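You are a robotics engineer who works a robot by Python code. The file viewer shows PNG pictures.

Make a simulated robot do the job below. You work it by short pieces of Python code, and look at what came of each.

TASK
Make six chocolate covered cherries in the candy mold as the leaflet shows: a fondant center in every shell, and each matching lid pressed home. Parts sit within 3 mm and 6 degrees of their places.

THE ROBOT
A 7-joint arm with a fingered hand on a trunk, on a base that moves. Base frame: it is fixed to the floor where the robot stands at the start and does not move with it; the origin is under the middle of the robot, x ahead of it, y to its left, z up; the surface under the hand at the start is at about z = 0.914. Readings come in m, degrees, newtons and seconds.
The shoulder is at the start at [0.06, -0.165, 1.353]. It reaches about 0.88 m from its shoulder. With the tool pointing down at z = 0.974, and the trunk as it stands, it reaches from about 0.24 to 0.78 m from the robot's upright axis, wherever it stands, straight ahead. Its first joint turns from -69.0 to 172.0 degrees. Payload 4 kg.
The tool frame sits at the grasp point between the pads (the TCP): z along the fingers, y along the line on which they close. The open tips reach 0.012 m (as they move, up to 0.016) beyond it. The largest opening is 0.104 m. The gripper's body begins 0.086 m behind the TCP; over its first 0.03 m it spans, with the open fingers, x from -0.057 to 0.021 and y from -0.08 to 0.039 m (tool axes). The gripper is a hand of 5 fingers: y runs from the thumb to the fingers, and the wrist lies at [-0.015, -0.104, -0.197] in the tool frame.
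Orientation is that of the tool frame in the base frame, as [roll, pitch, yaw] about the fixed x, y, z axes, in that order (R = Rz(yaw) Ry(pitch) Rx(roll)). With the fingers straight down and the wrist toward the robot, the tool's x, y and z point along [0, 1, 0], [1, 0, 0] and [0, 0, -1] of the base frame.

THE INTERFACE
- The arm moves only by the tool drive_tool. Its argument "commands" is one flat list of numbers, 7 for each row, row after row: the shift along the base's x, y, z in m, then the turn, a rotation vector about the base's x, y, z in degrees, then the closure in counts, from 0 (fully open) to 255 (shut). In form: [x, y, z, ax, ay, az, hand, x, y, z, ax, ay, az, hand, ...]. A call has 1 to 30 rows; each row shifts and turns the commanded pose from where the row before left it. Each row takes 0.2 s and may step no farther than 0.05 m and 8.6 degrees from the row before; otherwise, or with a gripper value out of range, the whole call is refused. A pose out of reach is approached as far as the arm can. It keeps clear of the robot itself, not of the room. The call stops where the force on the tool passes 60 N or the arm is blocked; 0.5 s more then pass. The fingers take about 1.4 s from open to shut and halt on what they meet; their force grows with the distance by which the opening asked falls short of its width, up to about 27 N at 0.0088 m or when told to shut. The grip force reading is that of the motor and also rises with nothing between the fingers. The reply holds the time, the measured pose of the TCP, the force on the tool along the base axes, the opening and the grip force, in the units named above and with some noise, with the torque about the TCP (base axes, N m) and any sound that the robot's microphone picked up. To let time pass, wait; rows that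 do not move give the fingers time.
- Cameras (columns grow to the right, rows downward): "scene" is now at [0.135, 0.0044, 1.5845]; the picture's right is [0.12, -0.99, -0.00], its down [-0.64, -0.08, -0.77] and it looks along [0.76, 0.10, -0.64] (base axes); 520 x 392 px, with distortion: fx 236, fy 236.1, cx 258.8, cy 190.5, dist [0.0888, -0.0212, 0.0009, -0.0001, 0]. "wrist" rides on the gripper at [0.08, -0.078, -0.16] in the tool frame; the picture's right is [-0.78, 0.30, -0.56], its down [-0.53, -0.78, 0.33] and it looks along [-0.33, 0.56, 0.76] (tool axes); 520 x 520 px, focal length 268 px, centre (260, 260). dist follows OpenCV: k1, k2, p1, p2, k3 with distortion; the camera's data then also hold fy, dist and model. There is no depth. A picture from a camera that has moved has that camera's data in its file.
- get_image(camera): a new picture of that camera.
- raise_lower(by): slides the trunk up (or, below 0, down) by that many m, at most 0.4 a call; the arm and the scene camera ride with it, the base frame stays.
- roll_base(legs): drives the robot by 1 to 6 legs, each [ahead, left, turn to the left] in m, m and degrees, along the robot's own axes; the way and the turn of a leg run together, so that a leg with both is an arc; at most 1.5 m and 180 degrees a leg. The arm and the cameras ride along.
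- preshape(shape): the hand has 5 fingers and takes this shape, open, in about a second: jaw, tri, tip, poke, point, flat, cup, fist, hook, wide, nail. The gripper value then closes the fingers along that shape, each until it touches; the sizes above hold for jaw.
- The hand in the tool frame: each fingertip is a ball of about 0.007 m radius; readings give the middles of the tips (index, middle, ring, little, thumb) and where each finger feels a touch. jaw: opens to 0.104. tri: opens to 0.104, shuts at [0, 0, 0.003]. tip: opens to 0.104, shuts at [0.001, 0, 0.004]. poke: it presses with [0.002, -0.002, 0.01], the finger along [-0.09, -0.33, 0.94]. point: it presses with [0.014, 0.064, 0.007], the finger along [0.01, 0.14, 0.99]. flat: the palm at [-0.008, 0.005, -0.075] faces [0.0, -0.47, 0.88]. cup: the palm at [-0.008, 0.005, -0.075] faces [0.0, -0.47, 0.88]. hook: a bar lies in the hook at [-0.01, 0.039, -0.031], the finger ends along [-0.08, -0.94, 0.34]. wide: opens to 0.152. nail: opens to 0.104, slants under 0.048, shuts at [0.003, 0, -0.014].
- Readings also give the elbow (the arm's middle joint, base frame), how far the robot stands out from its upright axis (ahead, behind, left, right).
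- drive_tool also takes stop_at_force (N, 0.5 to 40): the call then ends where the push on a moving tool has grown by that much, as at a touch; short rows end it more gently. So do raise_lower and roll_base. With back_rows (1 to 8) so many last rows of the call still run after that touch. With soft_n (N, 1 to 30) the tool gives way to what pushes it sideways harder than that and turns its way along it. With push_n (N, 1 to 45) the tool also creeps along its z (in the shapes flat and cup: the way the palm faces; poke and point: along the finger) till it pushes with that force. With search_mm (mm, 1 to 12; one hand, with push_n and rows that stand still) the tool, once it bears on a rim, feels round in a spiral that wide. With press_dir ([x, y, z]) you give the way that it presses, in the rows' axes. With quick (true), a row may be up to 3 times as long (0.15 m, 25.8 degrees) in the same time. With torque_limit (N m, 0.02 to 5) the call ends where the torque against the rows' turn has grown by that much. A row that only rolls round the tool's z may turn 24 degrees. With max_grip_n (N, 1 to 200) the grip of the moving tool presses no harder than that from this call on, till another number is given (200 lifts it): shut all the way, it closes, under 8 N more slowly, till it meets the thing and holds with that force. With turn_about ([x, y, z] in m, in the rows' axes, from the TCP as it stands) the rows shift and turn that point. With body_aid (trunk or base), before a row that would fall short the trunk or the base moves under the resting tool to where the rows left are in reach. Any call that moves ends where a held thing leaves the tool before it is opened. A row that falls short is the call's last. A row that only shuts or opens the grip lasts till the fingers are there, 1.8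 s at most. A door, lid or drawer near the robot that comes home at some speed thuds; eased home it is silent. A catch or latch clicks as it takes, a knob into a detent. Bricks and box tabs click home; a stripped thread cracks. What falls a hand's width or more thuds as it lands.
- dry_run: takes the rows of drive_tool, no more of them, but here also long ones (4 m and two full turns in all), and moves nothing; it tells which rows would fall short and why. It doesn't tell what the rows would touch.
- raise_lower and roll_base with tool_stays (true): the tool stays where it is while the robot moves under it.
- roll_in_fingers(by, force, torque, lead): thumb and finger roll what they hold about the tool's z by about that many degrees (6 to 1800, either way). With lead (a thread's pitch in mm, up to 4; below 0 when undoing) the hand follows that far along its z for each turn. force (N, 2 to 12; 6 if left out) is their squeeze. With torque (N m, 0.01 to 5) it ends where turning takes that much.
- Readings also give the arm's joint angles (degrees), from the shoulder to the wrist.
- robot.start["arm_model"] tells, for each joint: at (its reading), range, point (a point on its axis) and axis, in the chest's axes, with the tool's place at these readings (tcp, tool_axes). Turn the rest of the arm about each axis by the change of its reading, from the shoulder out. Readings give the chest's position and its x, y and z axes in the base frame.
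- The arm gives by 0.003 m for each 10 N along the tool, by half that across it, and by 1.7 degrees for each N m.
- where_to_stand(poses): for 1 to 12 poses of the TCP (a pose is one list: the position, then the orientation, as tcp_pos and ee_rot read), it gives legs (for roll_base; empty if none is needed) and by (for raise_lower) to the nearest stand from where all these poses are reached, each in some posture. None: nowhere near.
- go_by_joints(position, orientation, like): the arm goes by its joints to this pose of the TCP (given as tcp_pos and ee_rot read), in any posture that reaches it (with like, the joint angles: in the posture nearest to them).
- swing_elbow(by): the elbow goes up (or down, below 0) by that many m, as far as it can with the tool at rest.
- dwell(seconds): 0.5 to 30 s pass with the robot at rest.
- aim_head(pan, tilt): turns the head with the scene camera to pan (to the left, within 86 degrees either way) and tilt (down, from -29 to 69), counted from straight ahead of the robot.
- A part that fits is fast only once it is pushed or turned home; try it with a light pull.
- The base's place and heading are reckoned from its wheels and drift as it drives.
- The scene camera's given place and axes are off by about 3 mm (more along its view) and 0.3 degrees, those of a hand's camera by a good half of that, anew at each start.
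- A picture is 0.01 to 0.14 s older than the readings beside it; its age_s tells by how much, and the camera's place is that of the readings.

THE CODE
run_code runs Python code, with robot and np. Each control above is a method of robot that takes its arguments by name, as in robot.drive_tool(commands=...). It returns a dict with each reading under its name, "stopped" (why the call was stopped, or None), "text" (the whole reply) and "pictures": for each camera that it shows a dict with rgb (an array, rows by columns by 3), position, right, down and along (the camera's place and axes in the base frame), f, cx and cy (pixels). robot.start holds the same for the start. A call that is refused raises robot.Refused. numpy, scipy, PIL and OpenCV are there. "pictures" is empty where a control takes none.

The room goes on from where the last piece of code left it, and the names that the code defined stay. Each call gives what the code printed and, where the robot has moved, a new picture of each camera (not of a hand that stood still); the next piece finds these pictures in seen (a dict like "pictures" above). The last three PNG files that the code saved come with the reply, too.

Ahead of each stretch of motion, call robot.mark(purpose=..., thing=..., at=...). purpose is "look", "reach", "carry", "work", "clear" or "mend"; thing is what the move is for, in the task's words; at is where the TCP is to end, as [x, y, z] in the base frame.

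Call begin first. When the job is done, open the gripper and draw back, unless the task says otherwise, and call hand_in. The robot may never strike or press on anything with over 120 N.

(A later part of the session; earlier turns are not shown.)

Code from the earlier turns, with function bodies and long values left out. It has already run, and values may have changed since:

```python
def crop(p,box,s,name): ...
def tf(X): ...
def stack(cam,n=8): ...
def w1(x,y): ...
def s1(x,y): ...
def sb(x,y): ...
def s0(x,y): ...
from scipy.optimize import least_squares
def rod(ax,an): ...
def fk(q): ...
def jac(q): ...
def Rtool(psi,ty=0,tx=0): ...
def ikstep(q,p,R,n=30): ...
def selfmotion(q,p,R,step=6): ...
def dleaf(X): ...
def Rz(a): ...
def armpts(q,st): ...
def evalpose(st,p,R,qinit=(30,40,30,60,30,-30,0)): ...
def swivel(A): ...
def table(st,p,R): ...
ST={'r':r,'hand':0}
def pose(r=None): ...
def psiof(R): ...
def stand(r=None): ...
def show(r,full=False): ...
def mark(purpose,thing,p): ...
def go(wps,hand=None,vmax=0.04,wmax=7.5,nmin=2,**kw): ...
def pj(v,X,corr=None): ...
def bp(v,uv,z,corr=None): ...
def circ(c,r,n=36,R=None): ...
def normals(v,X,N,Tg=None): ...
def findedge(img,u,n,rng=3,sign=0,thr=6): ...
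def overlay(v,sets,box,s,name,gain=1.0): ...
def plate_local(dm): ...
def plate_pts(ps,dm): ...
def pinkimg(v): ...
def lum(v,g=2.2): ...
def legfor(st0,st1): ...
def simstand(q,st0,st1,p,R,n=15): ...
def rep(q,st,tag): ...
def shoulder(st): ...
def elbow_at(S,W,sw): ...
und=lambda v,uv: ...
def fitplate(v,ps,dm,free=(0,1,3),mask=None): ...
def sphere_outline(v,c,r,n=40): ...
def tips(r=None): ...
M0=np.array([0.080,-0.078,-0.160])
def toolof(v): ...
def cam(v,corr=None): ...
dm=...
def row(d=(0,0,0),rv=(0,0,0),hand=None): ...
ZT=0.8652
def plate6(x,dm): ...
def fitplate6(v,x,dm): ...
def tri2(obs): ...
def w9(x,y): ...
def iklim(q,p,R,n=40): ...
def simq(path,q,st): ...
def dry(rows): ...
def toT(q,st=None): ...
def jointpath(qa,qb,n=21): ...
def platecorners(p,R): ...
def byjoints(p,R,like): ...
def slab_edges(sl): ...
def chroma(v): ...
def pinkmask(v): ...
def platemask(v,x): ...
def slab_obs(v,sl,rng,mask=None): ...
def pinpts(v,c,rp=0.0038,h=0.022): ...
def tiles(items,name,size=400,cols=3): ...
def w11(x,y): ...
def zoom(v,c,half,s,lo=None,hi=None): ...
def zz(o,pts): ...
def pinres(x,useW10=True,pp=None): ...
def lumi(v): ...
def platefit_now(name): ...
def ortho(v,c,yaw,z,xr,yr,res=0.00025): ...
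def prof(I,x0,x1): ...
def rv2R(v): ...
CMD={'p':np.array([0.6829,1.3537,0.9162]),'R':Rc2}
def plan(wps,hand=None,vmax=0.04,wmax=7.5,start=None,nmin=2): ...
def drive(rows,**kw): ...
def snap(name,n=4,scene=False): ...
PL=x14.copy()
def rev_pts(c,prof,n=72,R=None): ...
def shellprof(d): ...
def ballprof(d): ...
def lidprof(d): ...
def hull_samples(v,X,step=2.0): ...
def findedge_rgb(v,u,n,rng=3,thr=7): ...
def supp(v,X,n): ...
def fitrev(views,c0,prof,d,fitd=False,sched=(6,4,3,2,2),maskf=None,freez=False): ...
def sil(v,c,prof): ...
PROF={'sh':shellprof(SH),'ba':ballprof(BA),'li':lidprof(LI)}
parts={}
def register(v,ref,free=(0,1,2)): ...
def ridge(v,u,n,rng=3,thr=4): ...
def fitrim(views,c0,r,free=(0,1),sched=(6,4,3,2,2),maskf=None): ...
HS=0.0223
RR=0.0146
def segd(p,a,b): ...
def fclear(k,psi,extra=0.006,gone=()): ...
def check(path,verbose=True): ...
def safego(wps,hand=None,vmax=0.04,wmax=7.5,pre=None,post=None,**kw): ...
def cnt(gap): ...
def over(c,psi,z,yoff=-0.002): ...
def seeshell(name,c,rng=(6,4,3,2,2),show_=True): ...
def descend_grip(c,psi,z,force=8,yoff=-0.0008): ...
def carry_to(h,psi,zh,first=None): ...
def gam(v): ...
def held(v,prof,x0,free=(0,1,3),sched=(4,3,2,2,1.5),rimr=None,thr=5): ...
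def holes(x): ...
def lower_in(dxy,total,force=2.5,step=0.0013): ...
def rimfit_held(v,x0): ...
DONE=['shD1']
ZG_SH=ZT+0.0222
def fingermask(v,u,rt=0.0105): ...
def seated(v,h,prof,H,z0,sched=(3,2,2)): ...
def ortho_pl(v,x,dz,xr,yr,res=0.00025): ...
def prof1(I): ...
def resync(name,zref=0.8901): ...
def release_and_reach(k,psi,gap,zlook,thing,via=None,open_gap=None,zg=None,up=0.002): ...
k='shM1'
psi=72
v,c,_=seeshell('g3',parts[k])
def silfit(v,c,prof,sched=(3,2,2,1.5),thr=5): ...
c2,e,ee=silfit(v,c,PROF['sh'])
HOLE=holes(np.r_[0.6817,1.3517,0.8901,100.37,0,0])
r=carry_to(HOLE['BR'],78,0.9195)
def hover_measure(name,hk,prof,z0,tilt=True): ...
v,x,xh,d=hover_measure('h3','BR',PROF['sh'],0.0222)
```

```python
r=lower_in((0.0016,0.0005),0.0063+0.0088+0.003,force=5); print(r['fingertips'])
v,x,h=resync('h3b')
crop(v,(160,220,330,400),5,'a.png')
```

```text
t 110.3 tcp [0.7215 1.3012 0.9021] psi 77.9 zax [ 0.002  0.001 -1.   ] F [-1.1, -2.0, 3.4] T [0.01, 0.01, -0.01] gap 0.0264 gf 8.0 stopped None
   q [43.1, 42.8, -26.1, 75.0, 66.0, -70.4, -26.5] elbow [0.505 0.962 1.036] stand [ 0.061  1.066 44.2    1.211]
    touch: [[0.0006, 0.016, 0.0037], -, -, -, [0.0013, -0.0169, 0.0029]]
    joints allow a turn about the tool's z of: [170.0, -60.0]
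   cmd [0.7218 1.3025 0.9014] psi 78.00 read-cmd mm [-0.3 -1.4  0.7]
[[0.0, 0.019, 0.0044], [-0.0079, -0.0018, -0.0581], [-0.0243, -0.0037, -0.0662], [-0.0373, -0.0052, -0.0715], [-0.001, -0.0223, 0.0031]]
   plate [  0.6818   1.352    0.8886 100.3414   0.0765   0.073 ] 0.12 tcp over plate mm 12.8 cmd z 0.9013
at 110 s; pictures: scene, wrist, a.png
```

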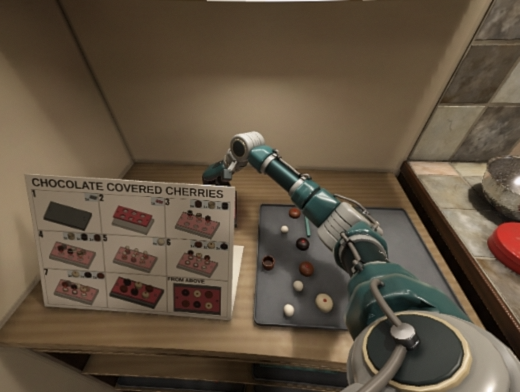

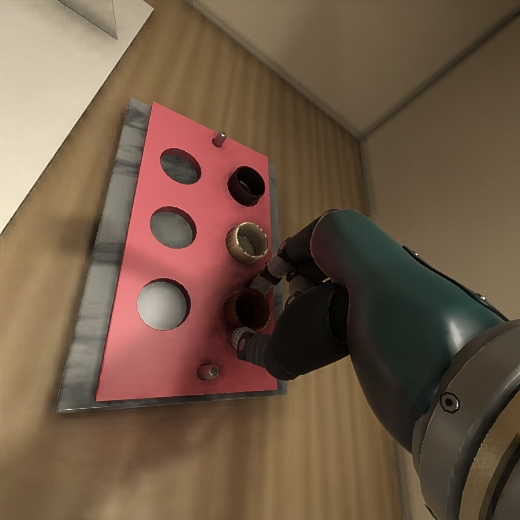

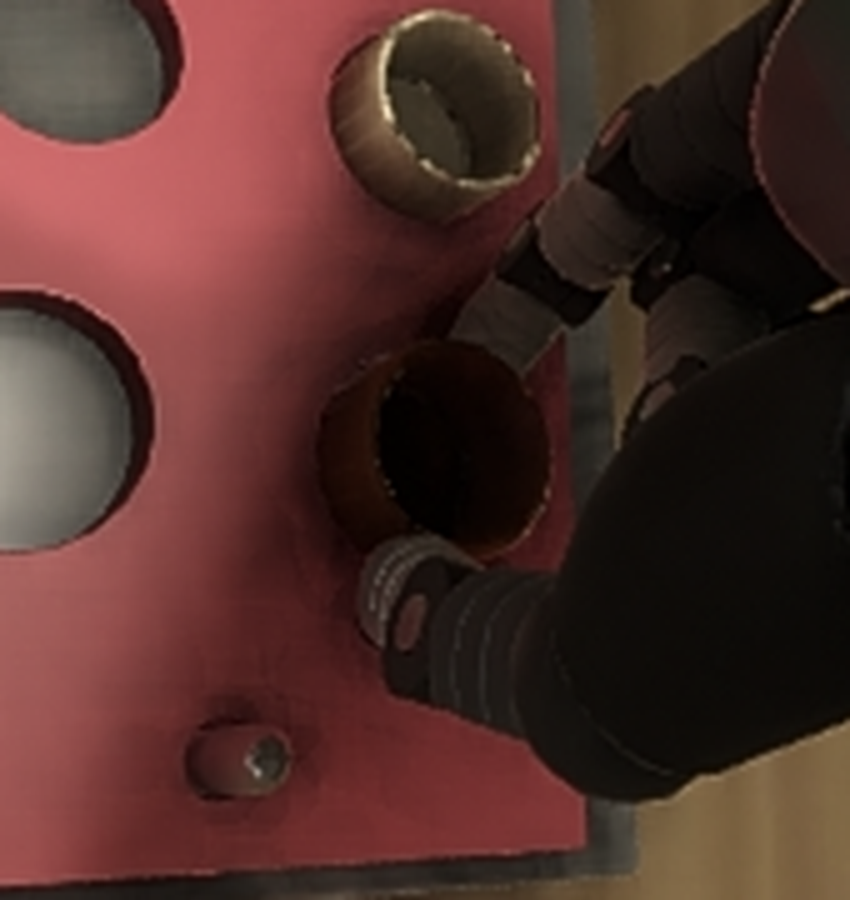

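```python
hb=holes(x)['BM']; xr_,e,n=fitrim([v],hb+[0,0,0.0135],RR,free=(0,1,2),sched=(2,2)); print('BM rim',((xr_[:3]-hb)*1000).round(1),e)
for hk in ('FL','FM','FR'):
    for psi in (80,90,100,110):
        rows,path=plan([over(HOLE[hk],psi,0.92,0),over(HOLE[hk],psi,0.903,0)],vmax=0.02,wmax=4); print(hk,psi,end=' '); check(path[-3:]) if False else None
        qs=simq(path,ST['r']['joint angles'],stand()); A=armpts(qs[-1],stand()); seg=np.linspace(A[3],A[5],21); dd=dleaf(seg); print('clear %.3f at %.2f'%(dd.min(),dd.argmin()/20),'cam %.3f'%(dleaf(path[-1][0]+path[-1][1]@M0)[0]),qs[-1].round(0))
k='shM2'; psi=88
r=release_and_reach(k,psi,0.044,ZT+0.05,'milk chocolate shell',via=(0.60,1.11,0.937),open_gap=0.042)
def seeshell2(name,c0):
    v,c,x2=seeshell(name,c0,show_=False); c2,e,ee=silfit(v,c,PROF['sh']); print('outline',c2,'%.2f'%e); cc=(c+c2)/2
    tiles([(v,[(pj(v,circ(cc+[0,0,HS],RR,40)[0]),'cyan'),(sil(v,cc,PROF['sh']),'lime')],pj(v,cc+[0,0,HS])[0],50,1.6)],'a.png',700,1); return v,cc
v,c=seeshell2('g4',parts[k])
```

```text
BM rim [-0.5 -1.6 14.8] 0.11578751254085691
FL 80 clear 0.067 at 0.55 cam 0.044 [ 46.  33. -33.  79.  57. -71. -15.]
FL 90 clear 0.074 at 0.50 cam 0.054 [ 48.  32. -33.  75.  64. -72. -28.]
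FL 100 clear 0.078 at 0.45 cam 0.067 [ 50.  31. -33.  69.  70. -76. -41.]
FL 110 clear 0.077 at 0.40 cam 0.081 [ 53.  30. -33.  63.  75. -80. -53.]
FM 80 clear 0.089 at 0.70 cam 0.052 [ 41.  40. -29.  85.  62. -71. -17.]
FM 90 clear 0.098 at 0.70 cam 0.063 [ 43.  39. -29.  81.  68. -73. -30.]
FM 100 clear 0.105 at 0.60 cam 0.076 [ 45.  38. -29.  76.  74. -77. -42.]
FM 110 clear 0.107 at 0.55 cam 0.090 [ 48.  37. -30.  70.  78. -81. -54.]
FR 80 clear 0.115 at 0.85 cam 0.061 [ 35.  47. -24.  89.  67. -70. -20.]
FR 90 clear 0.126 at 0.80 cam 0.072 [ 37.  46. -25.  85.  73. -73. -33.]
FR 100 clear 0.134 at 0.70 cam 0.084 [ 40.  45. -26.  80.  78. -77. -45.]
FR 110 clear 0.138 at 0.65 cam 0.099 [ 43.  43. -27.  74.  82. -83. -56.]
t 111.4 tcp [0.7219 1.3013 0.9021] psi 78.0 zax [ 0.002 -0.    -1.   ] F [0.8, -1.3, 0.0] T [0.02, -0.02, -0.01] gap 0.04 gf 0.0 stopped None
   q [43.1, 42.8, -26.1, 75.0, 66.1, -70.5, -26.5] elbow [0.505 0.962 1.036] stand [ 0.061  1.066 44.2    1.212]
    mean force: [-0.18, -0.01, 0.66]
    joints allow a turn about the tool's z of: [170.0, -60.0]
   cmd [0.7218 1.3025 0.9033] psi 78.00 read-cmd mm [ 0.1 -1.2 -1.2]
   tips [0.0004, 0.0284, 0.0044] [-0.0014, -0.029, 0.0031]
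check: n 13 hand 0.031 cam 0.055 arm-axis 0.137 elbow zmin 1.04 q end [-32.  63.  26. 128.  81. -63. -23.] q2max 73
t 115.1 tcp [0.512  1.1216 0.9144] psi 88.1 zax [-0.002  0.002 -1.   ] F [-0.6, -0.5, -0.3] T [-0.02, -0.01, -0.01] gap 0.0426 gf 0.0 stopped None
   q [-25.9, 58.7, 23.9, 128.7, 78.1, -68.5, -22.7] elbow [0.378 0.738 1.049] stand [ 0.06   1.064 44.2    1.21 ]
    joints allow a turn about the tool's z of: [60.0, -190.0]
   cmd [0.5124 1.1212 0.9152] psi 88.00 read-cmd mm [-0.4  0.4 -0.8]
   now [-26.  59.  24. 129.  78. -68. -23.] elb [0.38 0.74 1.05] sw 68 clear 0.175
shell [0.5149 1.1216 0.8875] 0.32 52 | z free [0.5145 1.1212 0.8884] 0.31
outline [0.5148 1.1215 0.8652] 0.15
at 115 s; pictures: scene, wrist, a.png
```

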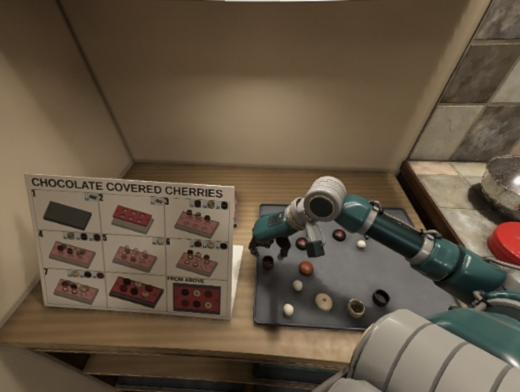

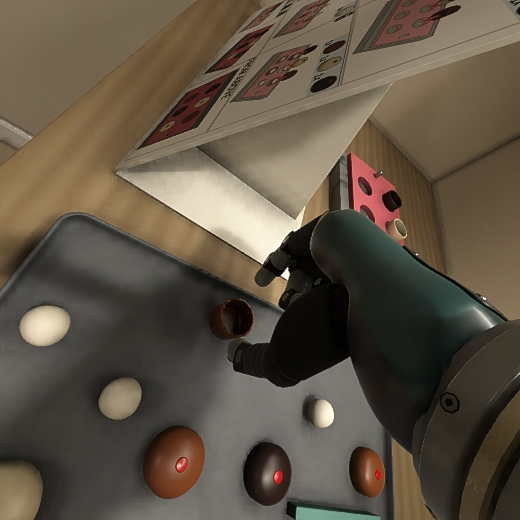

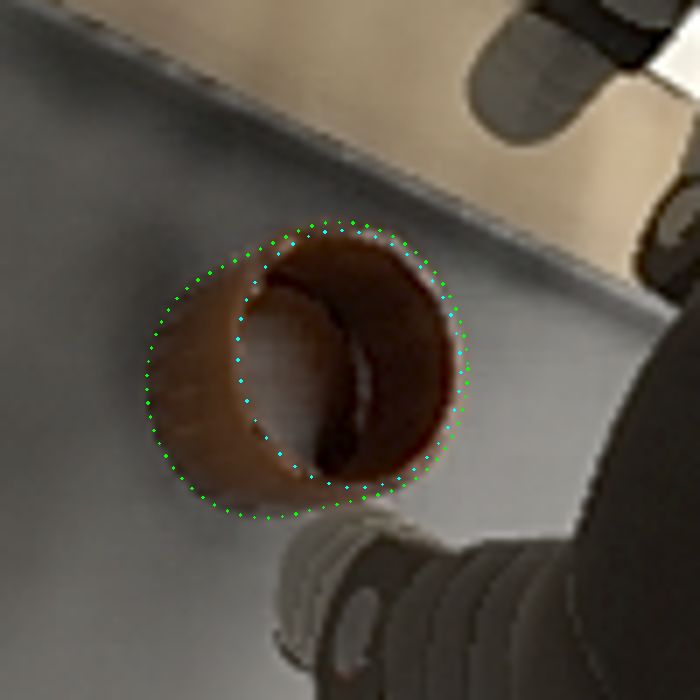

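```python
r=descend_grip(c,psi,ZG_SH)
assert 0.025<r['finger_gap']<0.032 and r['gripper_force']>5
DONE.append(k)
mark('carry','milk chocolate shell',np.r_[HOLE['FL'][:2],0.9032])
r=carry_to(HOLE['FL'],100,0.9195,first=(0.59,1.115,0.935)); print(r['fingertips'])
v,x,xh,d=hover_measure('h4','FL',PROF['sh'],0.0220)
```

```text
t 116.8 tcp [0.5147 1.122  0.8872] psi 88.1 zax [-0.002  0.002 -1.   ] F [-0.3, 0.5, -0.2] T [-0.03, -0.02, -0.01] gap 0.0426 gf 0.0 stopped None
   q [-25.8, 57.1, 19.7, 126.4, 75.4, -65.6, -25.1] elbow [0.373 0.739 1.041] stand [ 0.06   1.064 44.2    1.21 ]
    joints allow a turn about the tool's z of: [100.0, -190.0]
   cmd [0.5149 1.1223 0.8874] psi 88.00 read-cmd mm [-0.1 -0.4 -0.2]
t 118.7 tcp [0.5145 1.122  0.8874] psi 88.1 zax [-0.002  0.002 -1.   ] F [0.2, 0.7, 0.5] T [0.03, 0.0, -0.03] gap 0.0252 gf 7.7 stopped None
   q [-25.8, 57.1, 19.8, 126.4, 75.4, -65.6, -25.1] elbow [0.373 0.739 1.041] stand [ 0.06   1.064 44.2    1.21 ]
    mean force: [0.11, 0.16, 0.11]
    touch: [[0.0007, 0.014, 0.0041], -, -, -, [-0.0007, -0.0166, 0.0027]]
    joints allow a turn about the tool's z of: [100.0, -190.0]
   cmd [0.5149 1.1223 0.8874] psi 88.00 read-cmd mm [-0.4 -0.4  0. ]
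[[-0.0007, 0.019, 0.0038], [-0.0092, -0.0035, -0.0566], [-0.0257, -0.0056, -0.063], [-0.0354, -0.0085, -0.0695], [0.0004, -0.0219, 0.0035]]
check: n 16 hand 0.034 cam 0.024 arm-axis 0.074 elbow zmin 1.05 q end [ 53.  33. -35.  70.  72. -76. -39.] q2max 70
t 122.8 tcp [0.6434 1.401  0.9178] psi 100.1 zax [ 0.002  0.    -1.   ] F [-0.1, 0.8, -0.3] T [-0.01, 0.02, 0.02] gap 0.0249 gf 8.0 stopped None
   q [51.7, 31.6, -33.1, 71.2, 69.8, -77.2, -38.8] elbow [0.503 1.038 1.043] stand [ 0.063  1.065 44.2    1.21 ]
    touch: [[-0.0003, 0.014, 0.004], -, -, -, [-0.0004, -0.0171, 0.0032]]
    joints allow a turn about the tool's z of: [130.0, -50.0]
   cmd [0.6432 1.4014 0.9195] psi 100.00 read-cmd mm [ 0.2 -0.4 -1.7]
   now [ 52.  32. -33.  71.  70. -77. -39.] elb [0.51 1.04 1.04] sw 45 clear 0.073
[[0.0004, 0.018, 0.0036], [-0.0093, -0.0029, -0.0593], [-0.0256, -0.0043, -0.066], [-0.0369, -0.0055, -0.0706], [0.0004, -0.0219, 0.0035]]
plate [  0.682    1.3516   0.8912 100.3339  -0.0208   0.0074] 0.14 117 diff [ 0.  -1.2  1.1]
held [ 0.32 -1.68 22.  ] 0.28 78 offset mm [ 0.37  1.65 -6.34] tips mid y -2.0
held [ 0.45 -1.67 22.  ] [0.8 0. ] 0.28 77 offset mm [ 0.5   1.66 -6.34]
at 123 s; pictures: scene, wrist, a.png
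```

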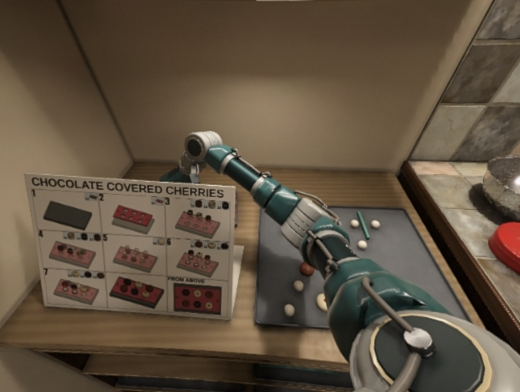

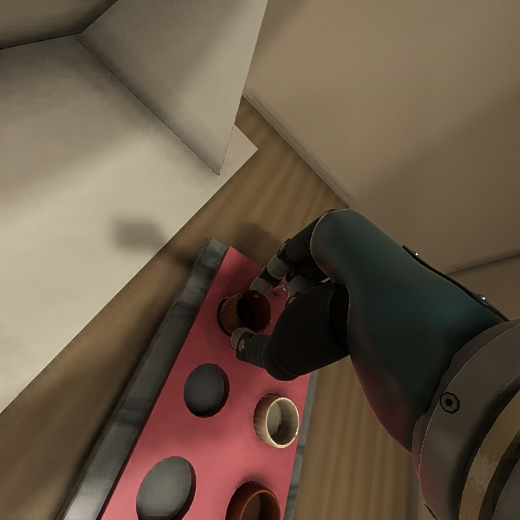

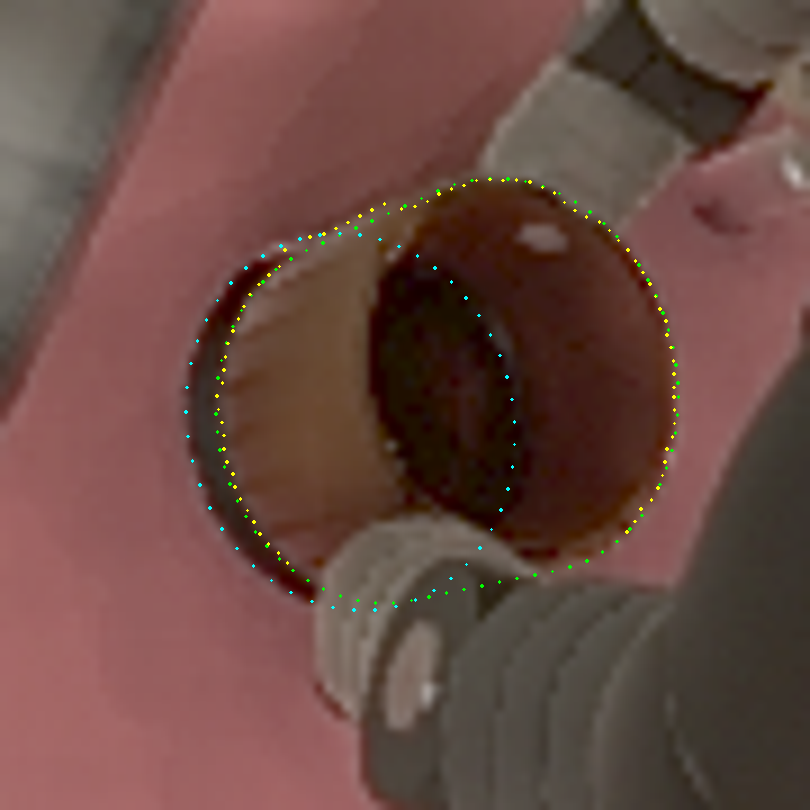

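```python
r=lower_in(d[:2],-d[2]+0.0088+0.003,force=5); print(r['fingertips'])
v,x,h=resync('h4b')
crop(v,(160,220,330,400),4,'b.png')
assert 0.0115<h<0.0142,h
def gate(p):  # passing point beside the leaflet's edge
    return np.array([max(0.685,0.675+0.3*(p[0]-0.675)),min(1.19,p[1]-0.08),0.94])
def release_and_reach(k,psi,gap,zlook,thing,via=None,open_gap=None,zg=None,up=0.002,lift=0.024):
    p=CMD['p'].copy(); ps0=psiof(CMD['R']); c=parts[k]; og=cnt(open_gap or gap)
    mark('clear',ST.get('thing',thing),p+[0,0,0.03])
    r=drive([row((0,0,up),hand=og),row(hand=og),row(hand=og)])
    print('   tips',r['fingertips'][0],r['fingertips'][4])
    p=CMD['p'].copy(); tgt=over(c,psi,zlook,-0.0008); g=gate(p); g[2]=max(g[2],p[2]+lift+0.006)
    w=[(p+[0,0,lift],None)]
    if p[0]<0.67 and p[1]>1.33: w.append(((0.675,1.28,g[2]-0.002),Rtool(0.95*ps0+0.05*psi)))
    w+=[(g,Rtool(0.85*ps0+0.15*psi))]
    if via is not None: w.append((via,Rtool(0.35*ps0+0.65*psi)))
    w+=[tgt]
    mark('reach',thing,np.r_[c[:2],zg or ZG_SH]); ST['thing']=thing
    return safego(w,hand=[og]+[cnt(gap)]*(len(w)-1),vmax=0.042)
def carry_to(h,psi,zh,first=None,yoff=-0.0012,zc=0.94,lift=0.022):
    p=CMD['p'].copy(); ps0=psiof(CMD['R']); tgt,R=over(h,psi,zh,yoff); g=gate(h); g[2]=zc
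    w=[(p+[0,0,lift],None)]
    if first is not None: w.append((first,Rtool(0.7*ps0+0.3*psi)))
    w+=[(g,Rtool(0.15*ps0+0.85*psi))]
    if h[0]<0.67 and h[1]>1.33: w.append(((0.675,1.28,zc),R))
    w+=[(np.r_[tgt[:2]-[0,0.012],min(zc,zh+0.015)],R),(tgt,R)]
    return safego(w,vmax=0.035)
k='shD2'; psi=80; parts[k]=np.array([0.4575,0.8581,ZT])
r=release_and_reach(k,psi,0.044,ZT+0.05,'dark chocolate shell',via=(0.58,0.99,0.93),open_gap=0.042)
v,c=seeshell2('g5',parts[k])
```

```text
t 126.0 tcp [0.6442 1.4022 0.9032] psi 100.1 zax [ 0.003  0.001 -1.   ] F [-0.4, 0.5, 1.8] T [-0.01, 0.01, 0.05] gap 0.0249 gf 8.0 stopped None
   q [50.7, 31.1, -33.3, 69.9, 69.5, -75.6, -40.2] elbow [0.504 1.039 1.034] stand [ 0.062  1.065 44.2    1.21 ]
    touch: [[-0.0005, 0.0145, 0.0035], -, -, -, [0.0003, -0.0169, 0.0029]]
    joints allow a turn about the tool's z of: [180.0, -50.0]
   cmd [0.6436 1.403  0.9014] psi 100.00 read-cmd mm [ 0.6 -0.9  1.8]
[[0.0004, 0.018, 0.0036], [-0.0093, -0.0029, -0.0593], [-0.0256, -0.0043, -0.066], [-0.0369, -0.0055, -0.0706], [0.0004, -0.0219, 0.0035]]
   plate [  0.6822   1.3525   0.8887 100.3011  -0.0222   0.0264] 0.15 tcp over plate mm 12.7 cmd z 0.9020
t 127.1 tcp [0.6448 1.4021 0.9033] psi 100.1 zax [ 0.002 -0.001 -1.   ] F [0.6, 0.0, -0.6] T [-0.01, 0.02, 0.02] gap 0.0397 gf 0.1 stopped None
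   q [50.7, 31.1, -33.3, 69.8, 69.5, -75.7, -40.2] elbow [0.504 1.039 1.034] stand [ 0.063  1.065 44.2    1.21 ]
    mean force: [-0.04, 0.37, 0.45]
    joints allow a turn about the tool's z of: [180.0, -50.0]
   cmd [0.6436 1.403  0.904 ] psi 100.00 read-cmd mm [ 1.2 -0.9 -0.7]
   tips [0.0004, 0.0285, 0.0047] [-0.0004, -0.0293, 0.0028]
check: n 21 hand 0.118 cam 0.029 arm-axis 0.073 elbow zmin 1.03 q end [-56.  24.  74. 123.  97. -90. -64.] q2max 74
t 132.6 tcp [0.4597 0.8577 0.9147] psi 80.0 zax [-0.    -0.002 -1.   ] F [0.5, -0.2, 0.2] T [-0.01, 0.01, 0.03] gap 0.0444 gf 0.1 stopped None
   q [-50.0, 22.4, 74.5, 123.7, 93.7, -95.4, -62.3] elbow [0.153 0.725 1.01 ] stand [ 0.059  1.062 44.2    1.211]
    joints allow a turn about the tool's z of: [60.0, -100.0]
   cmd [0.4576 0.8589 0.9152] psi 80.00 read-cmd mm [ 2.  -1.2 -0.5]
   now [-50.  22.  74. 124.  94. -95. -62.] elb [0.15 0.72 1.01] sw 57 clear 0.381
shell [0.4562 0.8606 0.8875] 0.62 49 | z free [0.459  0.8616 0.8826] 0.30
outline [0.4563 0.8594 0.8652] 0.17
at 133 s; pictures: scene, wrist, b.png, a.png
```

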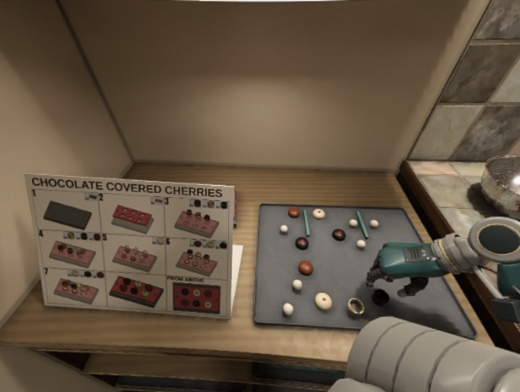

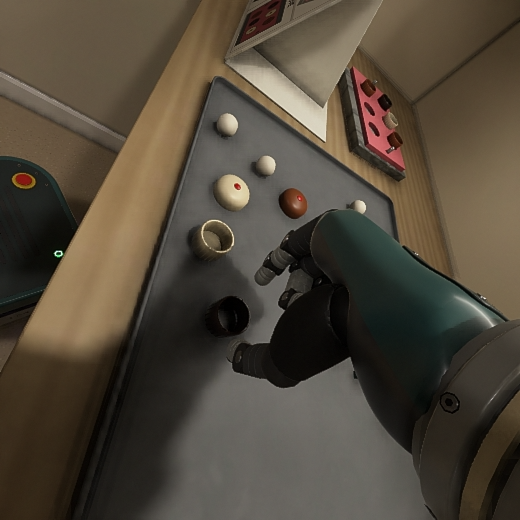

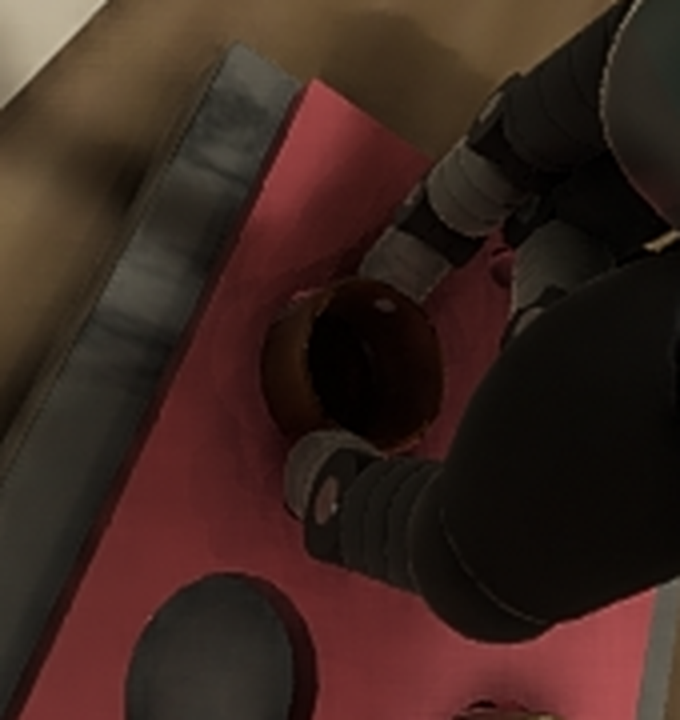

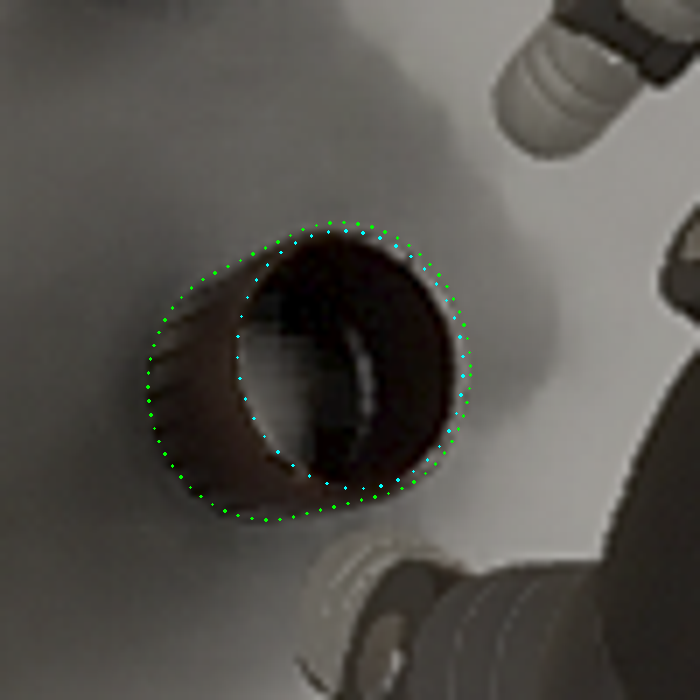

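```python
r=descend_grip(c,psi,ZG_SH)
assert 0.024<r['finger_gap']<0.032 and r['gripper_force']>5
DONE.append(k)
mark('carry','dark chocolate shell',np.r_[HOLE['FM'][:2],0.9032])
r=carry_to(HOLE['FM'],96,0.9195,first=(0.57,0.98,0.93)); print(r['fingertips'])
v,x,xh,d=hover_measure('h5','FM',PROF['sh'],0.0220)
```

```text
t 134.2 tcp [0.4562 0.8601 0.8867] psi 80.0 zax [-0.    -0.002 -1.   ] F [0.3, 0.7, -0.5] T [0.01, 0.03, 0.0] gap 0.0444 gf 0.1 stopped None
   q [-49.2, 20.1, 70.6, 122.5, 90.4, -93.3, -65.7] elbow [0.141 0.729 1.001] stand [ 0.059  1.062 44.2    1.211]
    joints allow a turn about the tool's z of: [70.0, -140.0]
   cmd [0.4564 0.8608 0.8874] psi 80.00 read-cmd mm [-0.2 -0.7 -0.7]
t 136.1 tcp [0.4561 0.8602 0.8869] psi 80.0 zax [-0.    -0.002 -1.   ] F [1.0, 0.1, 0.2] T [0.0, -0.04, 0.01] gap 0.0273 gf 8.1 stopped None
   q [-49.2, 20.1, 70.7, 122.5, 90.4, -93.3, -65.6] elbow [0.141 0.729 1.001] stand [ 0.059  1.062 44.2    1.211]
    mean force: [-0.12, -0.18, 0.15]
    touch: [[0.0002, 0.014, 0.0043], -, -, -, [0.0008, -0.0171, 0.0029]]
    joints allow a turn about the tool's z of: [70.0, -140.0]
   cmd [0.4564 0.8608 0.8874] psi 80.00 read-cmd mm [-0.3 -0.6 -0.5]
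[[-0.0005, 0.0186, 0.0038], [-0.0074, -0.0042, -0.0561], [-0.0248, -0.0056, -0.0641], [-0.0364, -0.0065, -0.0674], [0.0001, -0.022, 0.0026]]
check: n 23 hand 0.126 cam 0.029 arm-axis 0.098 elbow zmin 1.00 q end [ 47.  39. -30.  78.  72. -76. -36.] q2max 69
t 141.9 tcp [0.6536 1.349  0.9177] psi 95.9 zax [-0.002  0.003 -1.   ] F [-0.3, -0.1, -0.1] T [-0.01, -0.01, 0.01] gap 0.0266 gf 8.1 stopped None
   q [45.3, 38.1, -28.2, 79.0, 70.7, -77.5, -35.7] elbow [0.507 0.987 1.033] stand [ 0.062  1.066 44.2    1.212]
    touch: [[0.0001, 0.0148, 0.0037], -, -, -, [0.0004, -0.017, 0.0035]]
    joints allow a turn about the tool's z of: [120.0, -80.0]
   cmd [0.6531 1.3477 0.9195] psi 96.00 read-cmd mm [ 0.5  1.4 -1.8]
   now [ 45.  38. -28.  79.  71. -78. -36.] elb [0.51 0.99 1.03] sw 47 clear 0.094
[[-0.0005, 0.0186, 0.0038], [-0.0081, -0.0019, -0.0595], [-0.0248, -0.0047, -0.0654], [-0.0372, -0.0054, -0.071], [-0.0014, -0.0222, 0.0035]]
plate [  0.6817   1.35     0.8918 100.2864   0.0485  -0.2119] 0.13 142 diff [-0.4 -2.8  1.7]
held [-1.49 -0.63 22.  ] 0.31 79 offset mm [-1.41 -2.48 -5.83] tips mid y -1.8
held [-2.07 -0.74 22.  ] [-2.8  0. ] 0.24 78 offset mm [-2.01 -2.43 -5.83]
at 142 s; pictures: scene, wrist, a.png
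```

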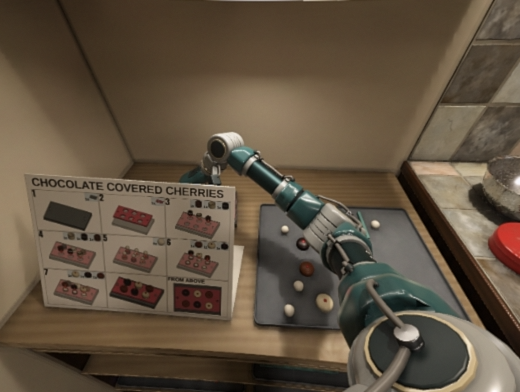

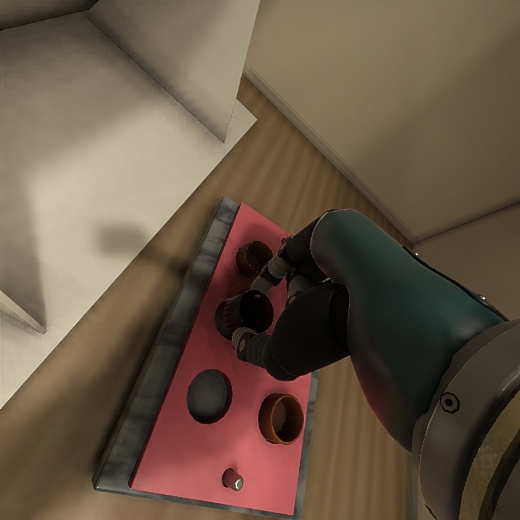

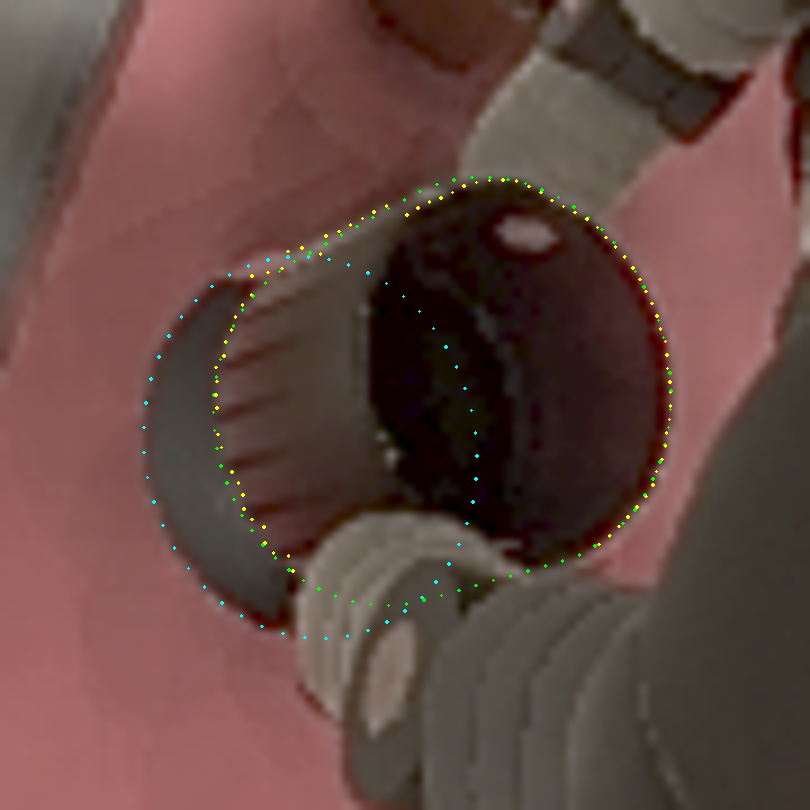

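```python
dd=np.array([-0.0018,-0.0018])
r=drive([row((dd[0]*0.6,dd[1]*0.6,-0.0015)),row((dd[0]*0.4,dd[1]*0.4,-0.002))])
v,x,xh,d=hover_measure('h5a','FM',PROF['sh'],0.0220)
assert np.linalg.norm(d[:2])<0.0016
def lower_in(dxy,total,force=2.5,step=0.0013,first=(0.0005,0.001)):
    rows=[row((dxy[0]*0.8,dxy[1]*0.8,-first[0])),row((dxy[0]*0.2,dxy[1]*0.2,-first[1]))]; rest=total-sum(first); n=int(np.ceil(rest/step))
    rows+=[row((0,0,-rest/n))]*n
    return drive(rows,stop_at_force=force)
r=lower_in(d[:2],-d[2]+0.0088+0.003,force=5); print(r['fingertips'])
v,x,h=resync('h5b')
crop(v,(160,220,330,400),4,'b.png')
```

```text
t 142.5 tcp [0.6522 1.3456 0.9152] psi 95.9 zax [-0.002  0.003 -1.   ] F [0.0, -0.1, -0.2] T [-0.01, -0.03, 0.03] gap 0.0266 gf 8.5 stopped None
   q [44.6, 38.5, -28.1, 79.6, 70.8, -77.2, -35.6] elbow [0.504 0.985 1.029] stand [ 0.062  1.065 44.2    1.212]
    touch: [[-0.0004, 0.0151, 0.0033], -, -, -, [-0.0004, -0.0174, 0.0028]]
    joints allow a turn about the tool's z of: [120.0, -80.0]
   cmd [0.6513 1.3459 0.916 ] psi 96.00 read-cmd mm [ 0.9 -0.3 -0.8]
plate [  0.6821   1.3514   0.8907 100.3298   0.0506  -0.2584] 0.13 127 diff [ 0.  -1.4  0.6]
held [-0.28 -1.72 22.  ] 0.47 73 offset mm [ 1.88  1.92 -3.43] tips mid y -1.8
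held [ 0.27 -1.6  22.  ] [3.7 0. ] 0.41 75 offset mm [ 2.44  1.85 -3.43]
Traceback (most recent call last):
  File "code69", line 5, in <module>
    assert np.linalg.norm(d[:2])<0.0016
           ^^^^^^^^^^^^^^^^^^^^^^^^^^^^
AssertionError
at 143 s; pictures: scene, wrist, a.png
```

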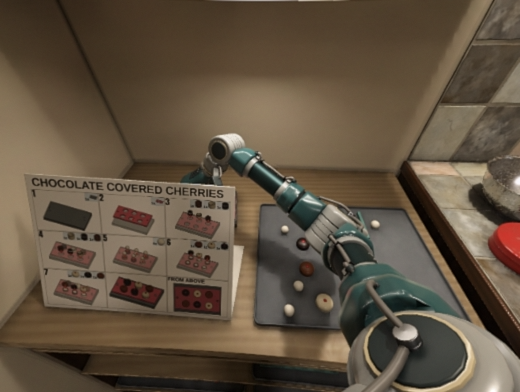

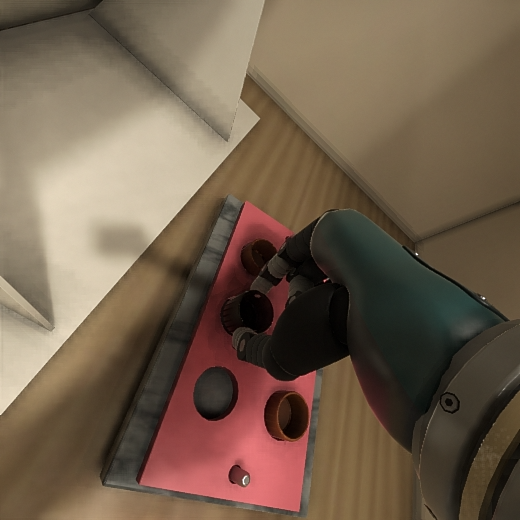

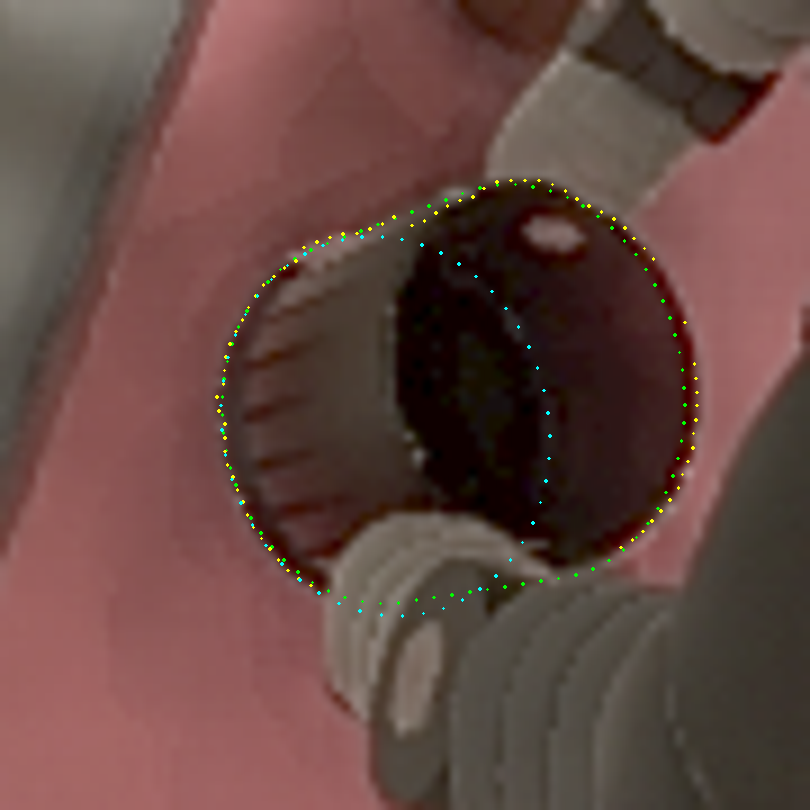

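```python
def lower_in(dxy,total,force=2.5,step=0.0013,first=(0.0005,0.001)):
    rows=[row((dxy[0]*0.8,dxy[1]*0.8,-first[0])),row((dxy[0]*0.2,dxy[1]*0.2,-first[1]))]; rest=total-sum(first); n=int(np.ceil(rest/step))
    rows+=[row((0,0,-rest/n))]*n
    return drive(rows,stop_at_force=force)
p,R=toolof(v); d=holes(x)['FM']-(p+R@[-0.0018,-0.0007,0.022]); print(d*1000)
r=lower_in(d[:2],-d[2]+0.0088+0.003,force=5); print(r['fingertips'])
v,x,h=resync('h5b')
crop(v,(160,220,330,400),4,'b.png')
assert 0.0115<h<0.0142,h
k='shW2'; psi=84
r=release_and_reach(k,psi,0.044,ZT+0.05,'white chocolate shell',via=(0.56,1.02,0.932),open_gap=0.042)
v,c=seeshell2('g6',parts[k])
```

```text
[ 0.4781  0.7407 -3.4253]
t 145.3 tcp [0.6516 1.3459 0.9029] psi 95.9 zax [-0.002  0.003 -1.   ] F [-0.6, -0.7, 2.9] T [0.05, -0.01, -0.01] gap 0.027 gf 8.5 stopped None
   q [43.6, 38.1, -28.2, 78.8, 70.6, -75.9, -36.7] elbow [0.5   0.985 1.023] stand [ 0.061  1.065 44.2    1.212]
    touch: [[0.0004, 0.0148, 0.0037], -, -, -, [0.0007, -0.0158, 0.0025]]
    joints allow a turn about the tool's z of: [210.0, -80.0]
   cmd [0.6518 1.3466 0.9008] psi 96.00 read-cmd mm [-0.2 -0.7  2.1]
[[-0.0005, 0.0186, 0.0038], [-0.0081, -0.0019, -0.0595], [-0.0248, -0.0047, -0.0654], [-0.0372, -0.0054, -0.071], [-0.0014, -0.0222, 0.0035]]
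   plate [  0.6825   1.3522   0.8885 100.2642   0.0288  -0.2251] 0.15 tcp over plate mm 12.3 cmd z 0.9011
t 146.4 tcp [0.6517 1.3456 0.9032] psi 95.9 zax [-0.002  0.003 -1.   ] F [0.4, 0.0, -0.4] T [0.02, 0.0, 0.01] gap 0.04 gf 0.2 stopped None
   q [43.6, 38.2, -28.2, 78.8, 70.6, -76.1, -36.6] elbow [0.503 0.984 1.024] stand [ 0.062  1.066 44.2    1.212]
    mean force: [-0.38, -0.07, 0.86]
    joints allow a turn about the tool's z of: [120.0, -80.0]
   cmd [0.6518 1.3466 0.9031] psi 96.00 read-cmd mm [-0.1 -1.   0.1]
   tips [-0.0002, 0.0287, 0.0039] [-0.0018, -0.0291, 0.0029]
check: n 17 hand 0.121 cam 0.032 arm-axis 0.098 elbow zmin 1.03 q end [-56.  22.  68. 134.  94. -86. -58.] q2max 70
t 151.0 tcp [0.4256 0.9187 0.915 ] psi 84.3 zax [ 0.004  0.005 -1.   ] F [0.3, -0.3, 0.0] T [-0.02, 0.03, 0.02] gap 0.0447 gf 0.1 stopped None
   q [-49.4, 19.7, 69.0, 134.9, 91.5, -93.9, -56.8] elbow [0.142 0.732 1.   ] stand [ 0.058  1.063 44.2    1.21 ]
    joints allow a turn about the tool's z of: [30.0, -150.0]
   cmd [0.4257 0.9194 0.9152] psi 84.00 read-cmd mm [-0.2 -0.7 -0.2]
   now [-49.  20.  69. 135.  92. -94. -57.] elb [0.14 0.73 1.  ] sw 57 clear 0.381
shell [0.4265 0.92   0.8875] 0.11 60 | z free [0.426  0.9197 0.8885] 0.10
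outline [0.4266 0.92   0.8652] 0.24
at 151 s; pictures: scene, wrist, b.png, a.png
```

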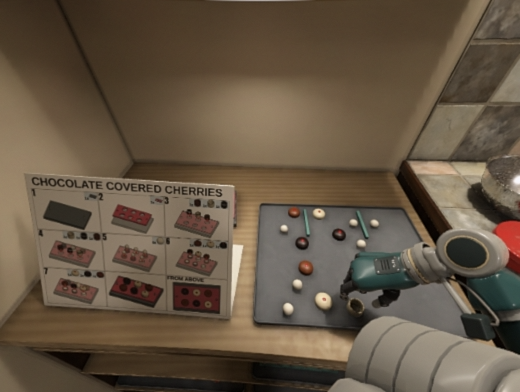

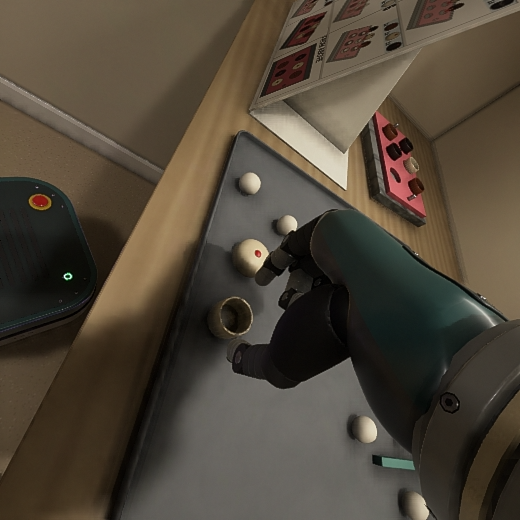

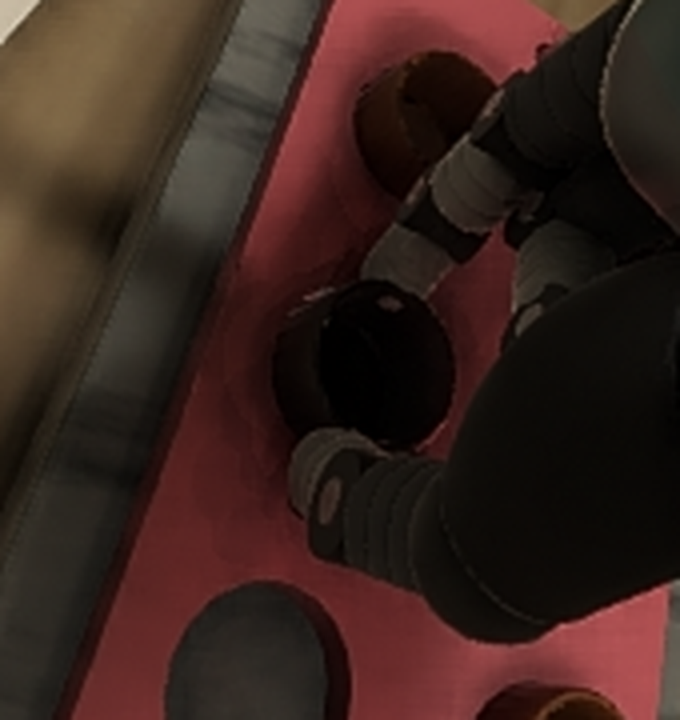

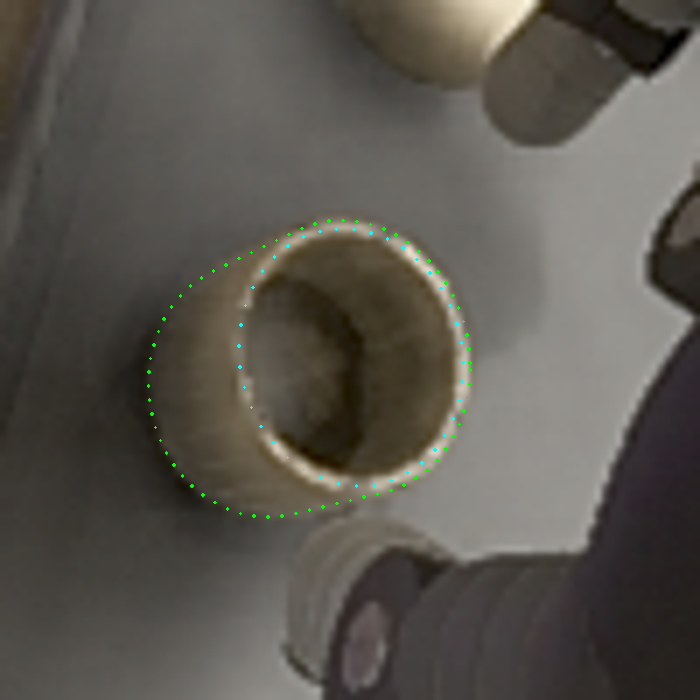

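```python
r=descend_grip(c,psi,ZG_SH)
assert 0.024<r['finger_gap']<0.032 and r['gripper_force']>5
DONE.append(k)
NOM=np.r_[0.6821,1.3521,0.8901,100.33,0,0]; HOLE=holes(NOM)
mark('carry','white chocolate shell',np.r_[HOLE['FR'][:2],0.9032])
r=carry_to(HOLE['FR'],92,0.9195,first=(0.55,1.01,0.93)); print(r['fingertips'])
v,x,xh,d=hover_measure('h6','FR',PROF['sh'],0.0218)
```

```text
t 152.7 tcp [0.4273 0.9214 0.8867] psi 84.3 zax [ 0.004  0.005 -1.   ] F [0.3, -0.7, -0.4] T [-0.02, -0.01, 0.03] gap 0.0447 gf 0.1 stopped None
   q [-48.7, 17.7, 64.4, 132.9, 87.4, -91.6, -60.4] elbow [0.134 0.739 0.993] stand [ 0.058  1.063 44.2    1.21 ]
    joints allow a turn about the tool's z of: [40.0, -180.0]
   cmd [0.4266 0.9208 0.8874] psi 84.00 read-cmd mm [ 0.7  0.6 -0.7]
t 154.7 tcp [0.4272 0.9213 0.8868] psi 84.3 zax [ 0.004  0.005 -1.   ] F [-0.5, -0.1, 0.9] T [-0.01, 0.02, 0.02] gap 0.0241 gf 7.7 stopped None
   q [-48.7, 17.7, 64.5, 132.9, 87.4, -91.6, -60.4] elbow [0.134 0.739 0.993] stand [ 0.058  1.063 44.2    1.21 ]
    mean force: [0.08, 0.1, 0.03]
    touch: [[0.0002, 0.0137, 0.0049], -, -, -, [-0.0006, -0.0167, 0.0025]]
    joints allow a turn about the tool's z of: [40.0, -180.0]
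   cmd [0.4266 0.9208 0.8874] psi 84.00 read-cmd mm [ 0.6  0.5 -0.6]
[[0.0, 0.0191, 0.0037], [-0.0082, -0.0027, -0.0574], [-0.0259, -0.0066, -0.0648], [-0.0359, -0.007, -0.0686], [0.0007, -0.0213, 0.0033]]
check: n 20 hand 0.123 cam 0.033 arm-axis 0.124 elbow zmin 1.00 q end [ 39.  45. -24.  84.  73. -77. -35.] q2max 65
t 159.8 tcp [0.6616 1.293  0.9183] psi 92.2 zax [-0.002 -0.002 -1.   ] F [0.4, -0.5, -0.2] T [-0.01, -0.01, 0.0] gap 0.0228 gf 7.5 stopped None
   q [38.4, 44.4, -22.1, 85.5, 72.1, -78.0, -33.6] elbow [0.498 0.943 1.025] stand [ 0.063  1.065 44.2    1.208]
    touch: [[-0.0008, 0.0142, 0.0042], -, -, -, [-0.0011, -0.0171, 0.0029]]
    joints allow a turn about the tool's z of: [110.0, -130.0]
   cmd [0.6636 1.2932 0.9195] psi 92.00 read-cmd mm [-2.  -0.2 -1.2]
   now [ 38.  44. -22.  86.  72. -78. -34.] elb [0.5  0.94 1.03] sw 49 clear 0.121
[[0.0, 0.0191, 0.0037], [-0.008, -0.0017, -0.059], [-0.0248, -0.0044, -0.0652], [-0.0367, -0.006, -0.0699], [-0.0011, -0.0222, 0.0028]]
plate [  0.6832   1.3515   0.8918 100.2187   0.1257  -0.1505] 0.10 118 diff [ 1.2 -1.3  1.7]
held [ 0.53 -1.33 21.8 ] 0.40 80 offset mm [ 1.56 -0.43 -6.09] tips mid y -1.6
held [-0.56 -1.49 21.8 ] [-4.8  0. ] 0.31 80 offset mm [ 0.46 -0.31 -6.09]
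at 160 s; pictures: scene, wrist, a.png
```

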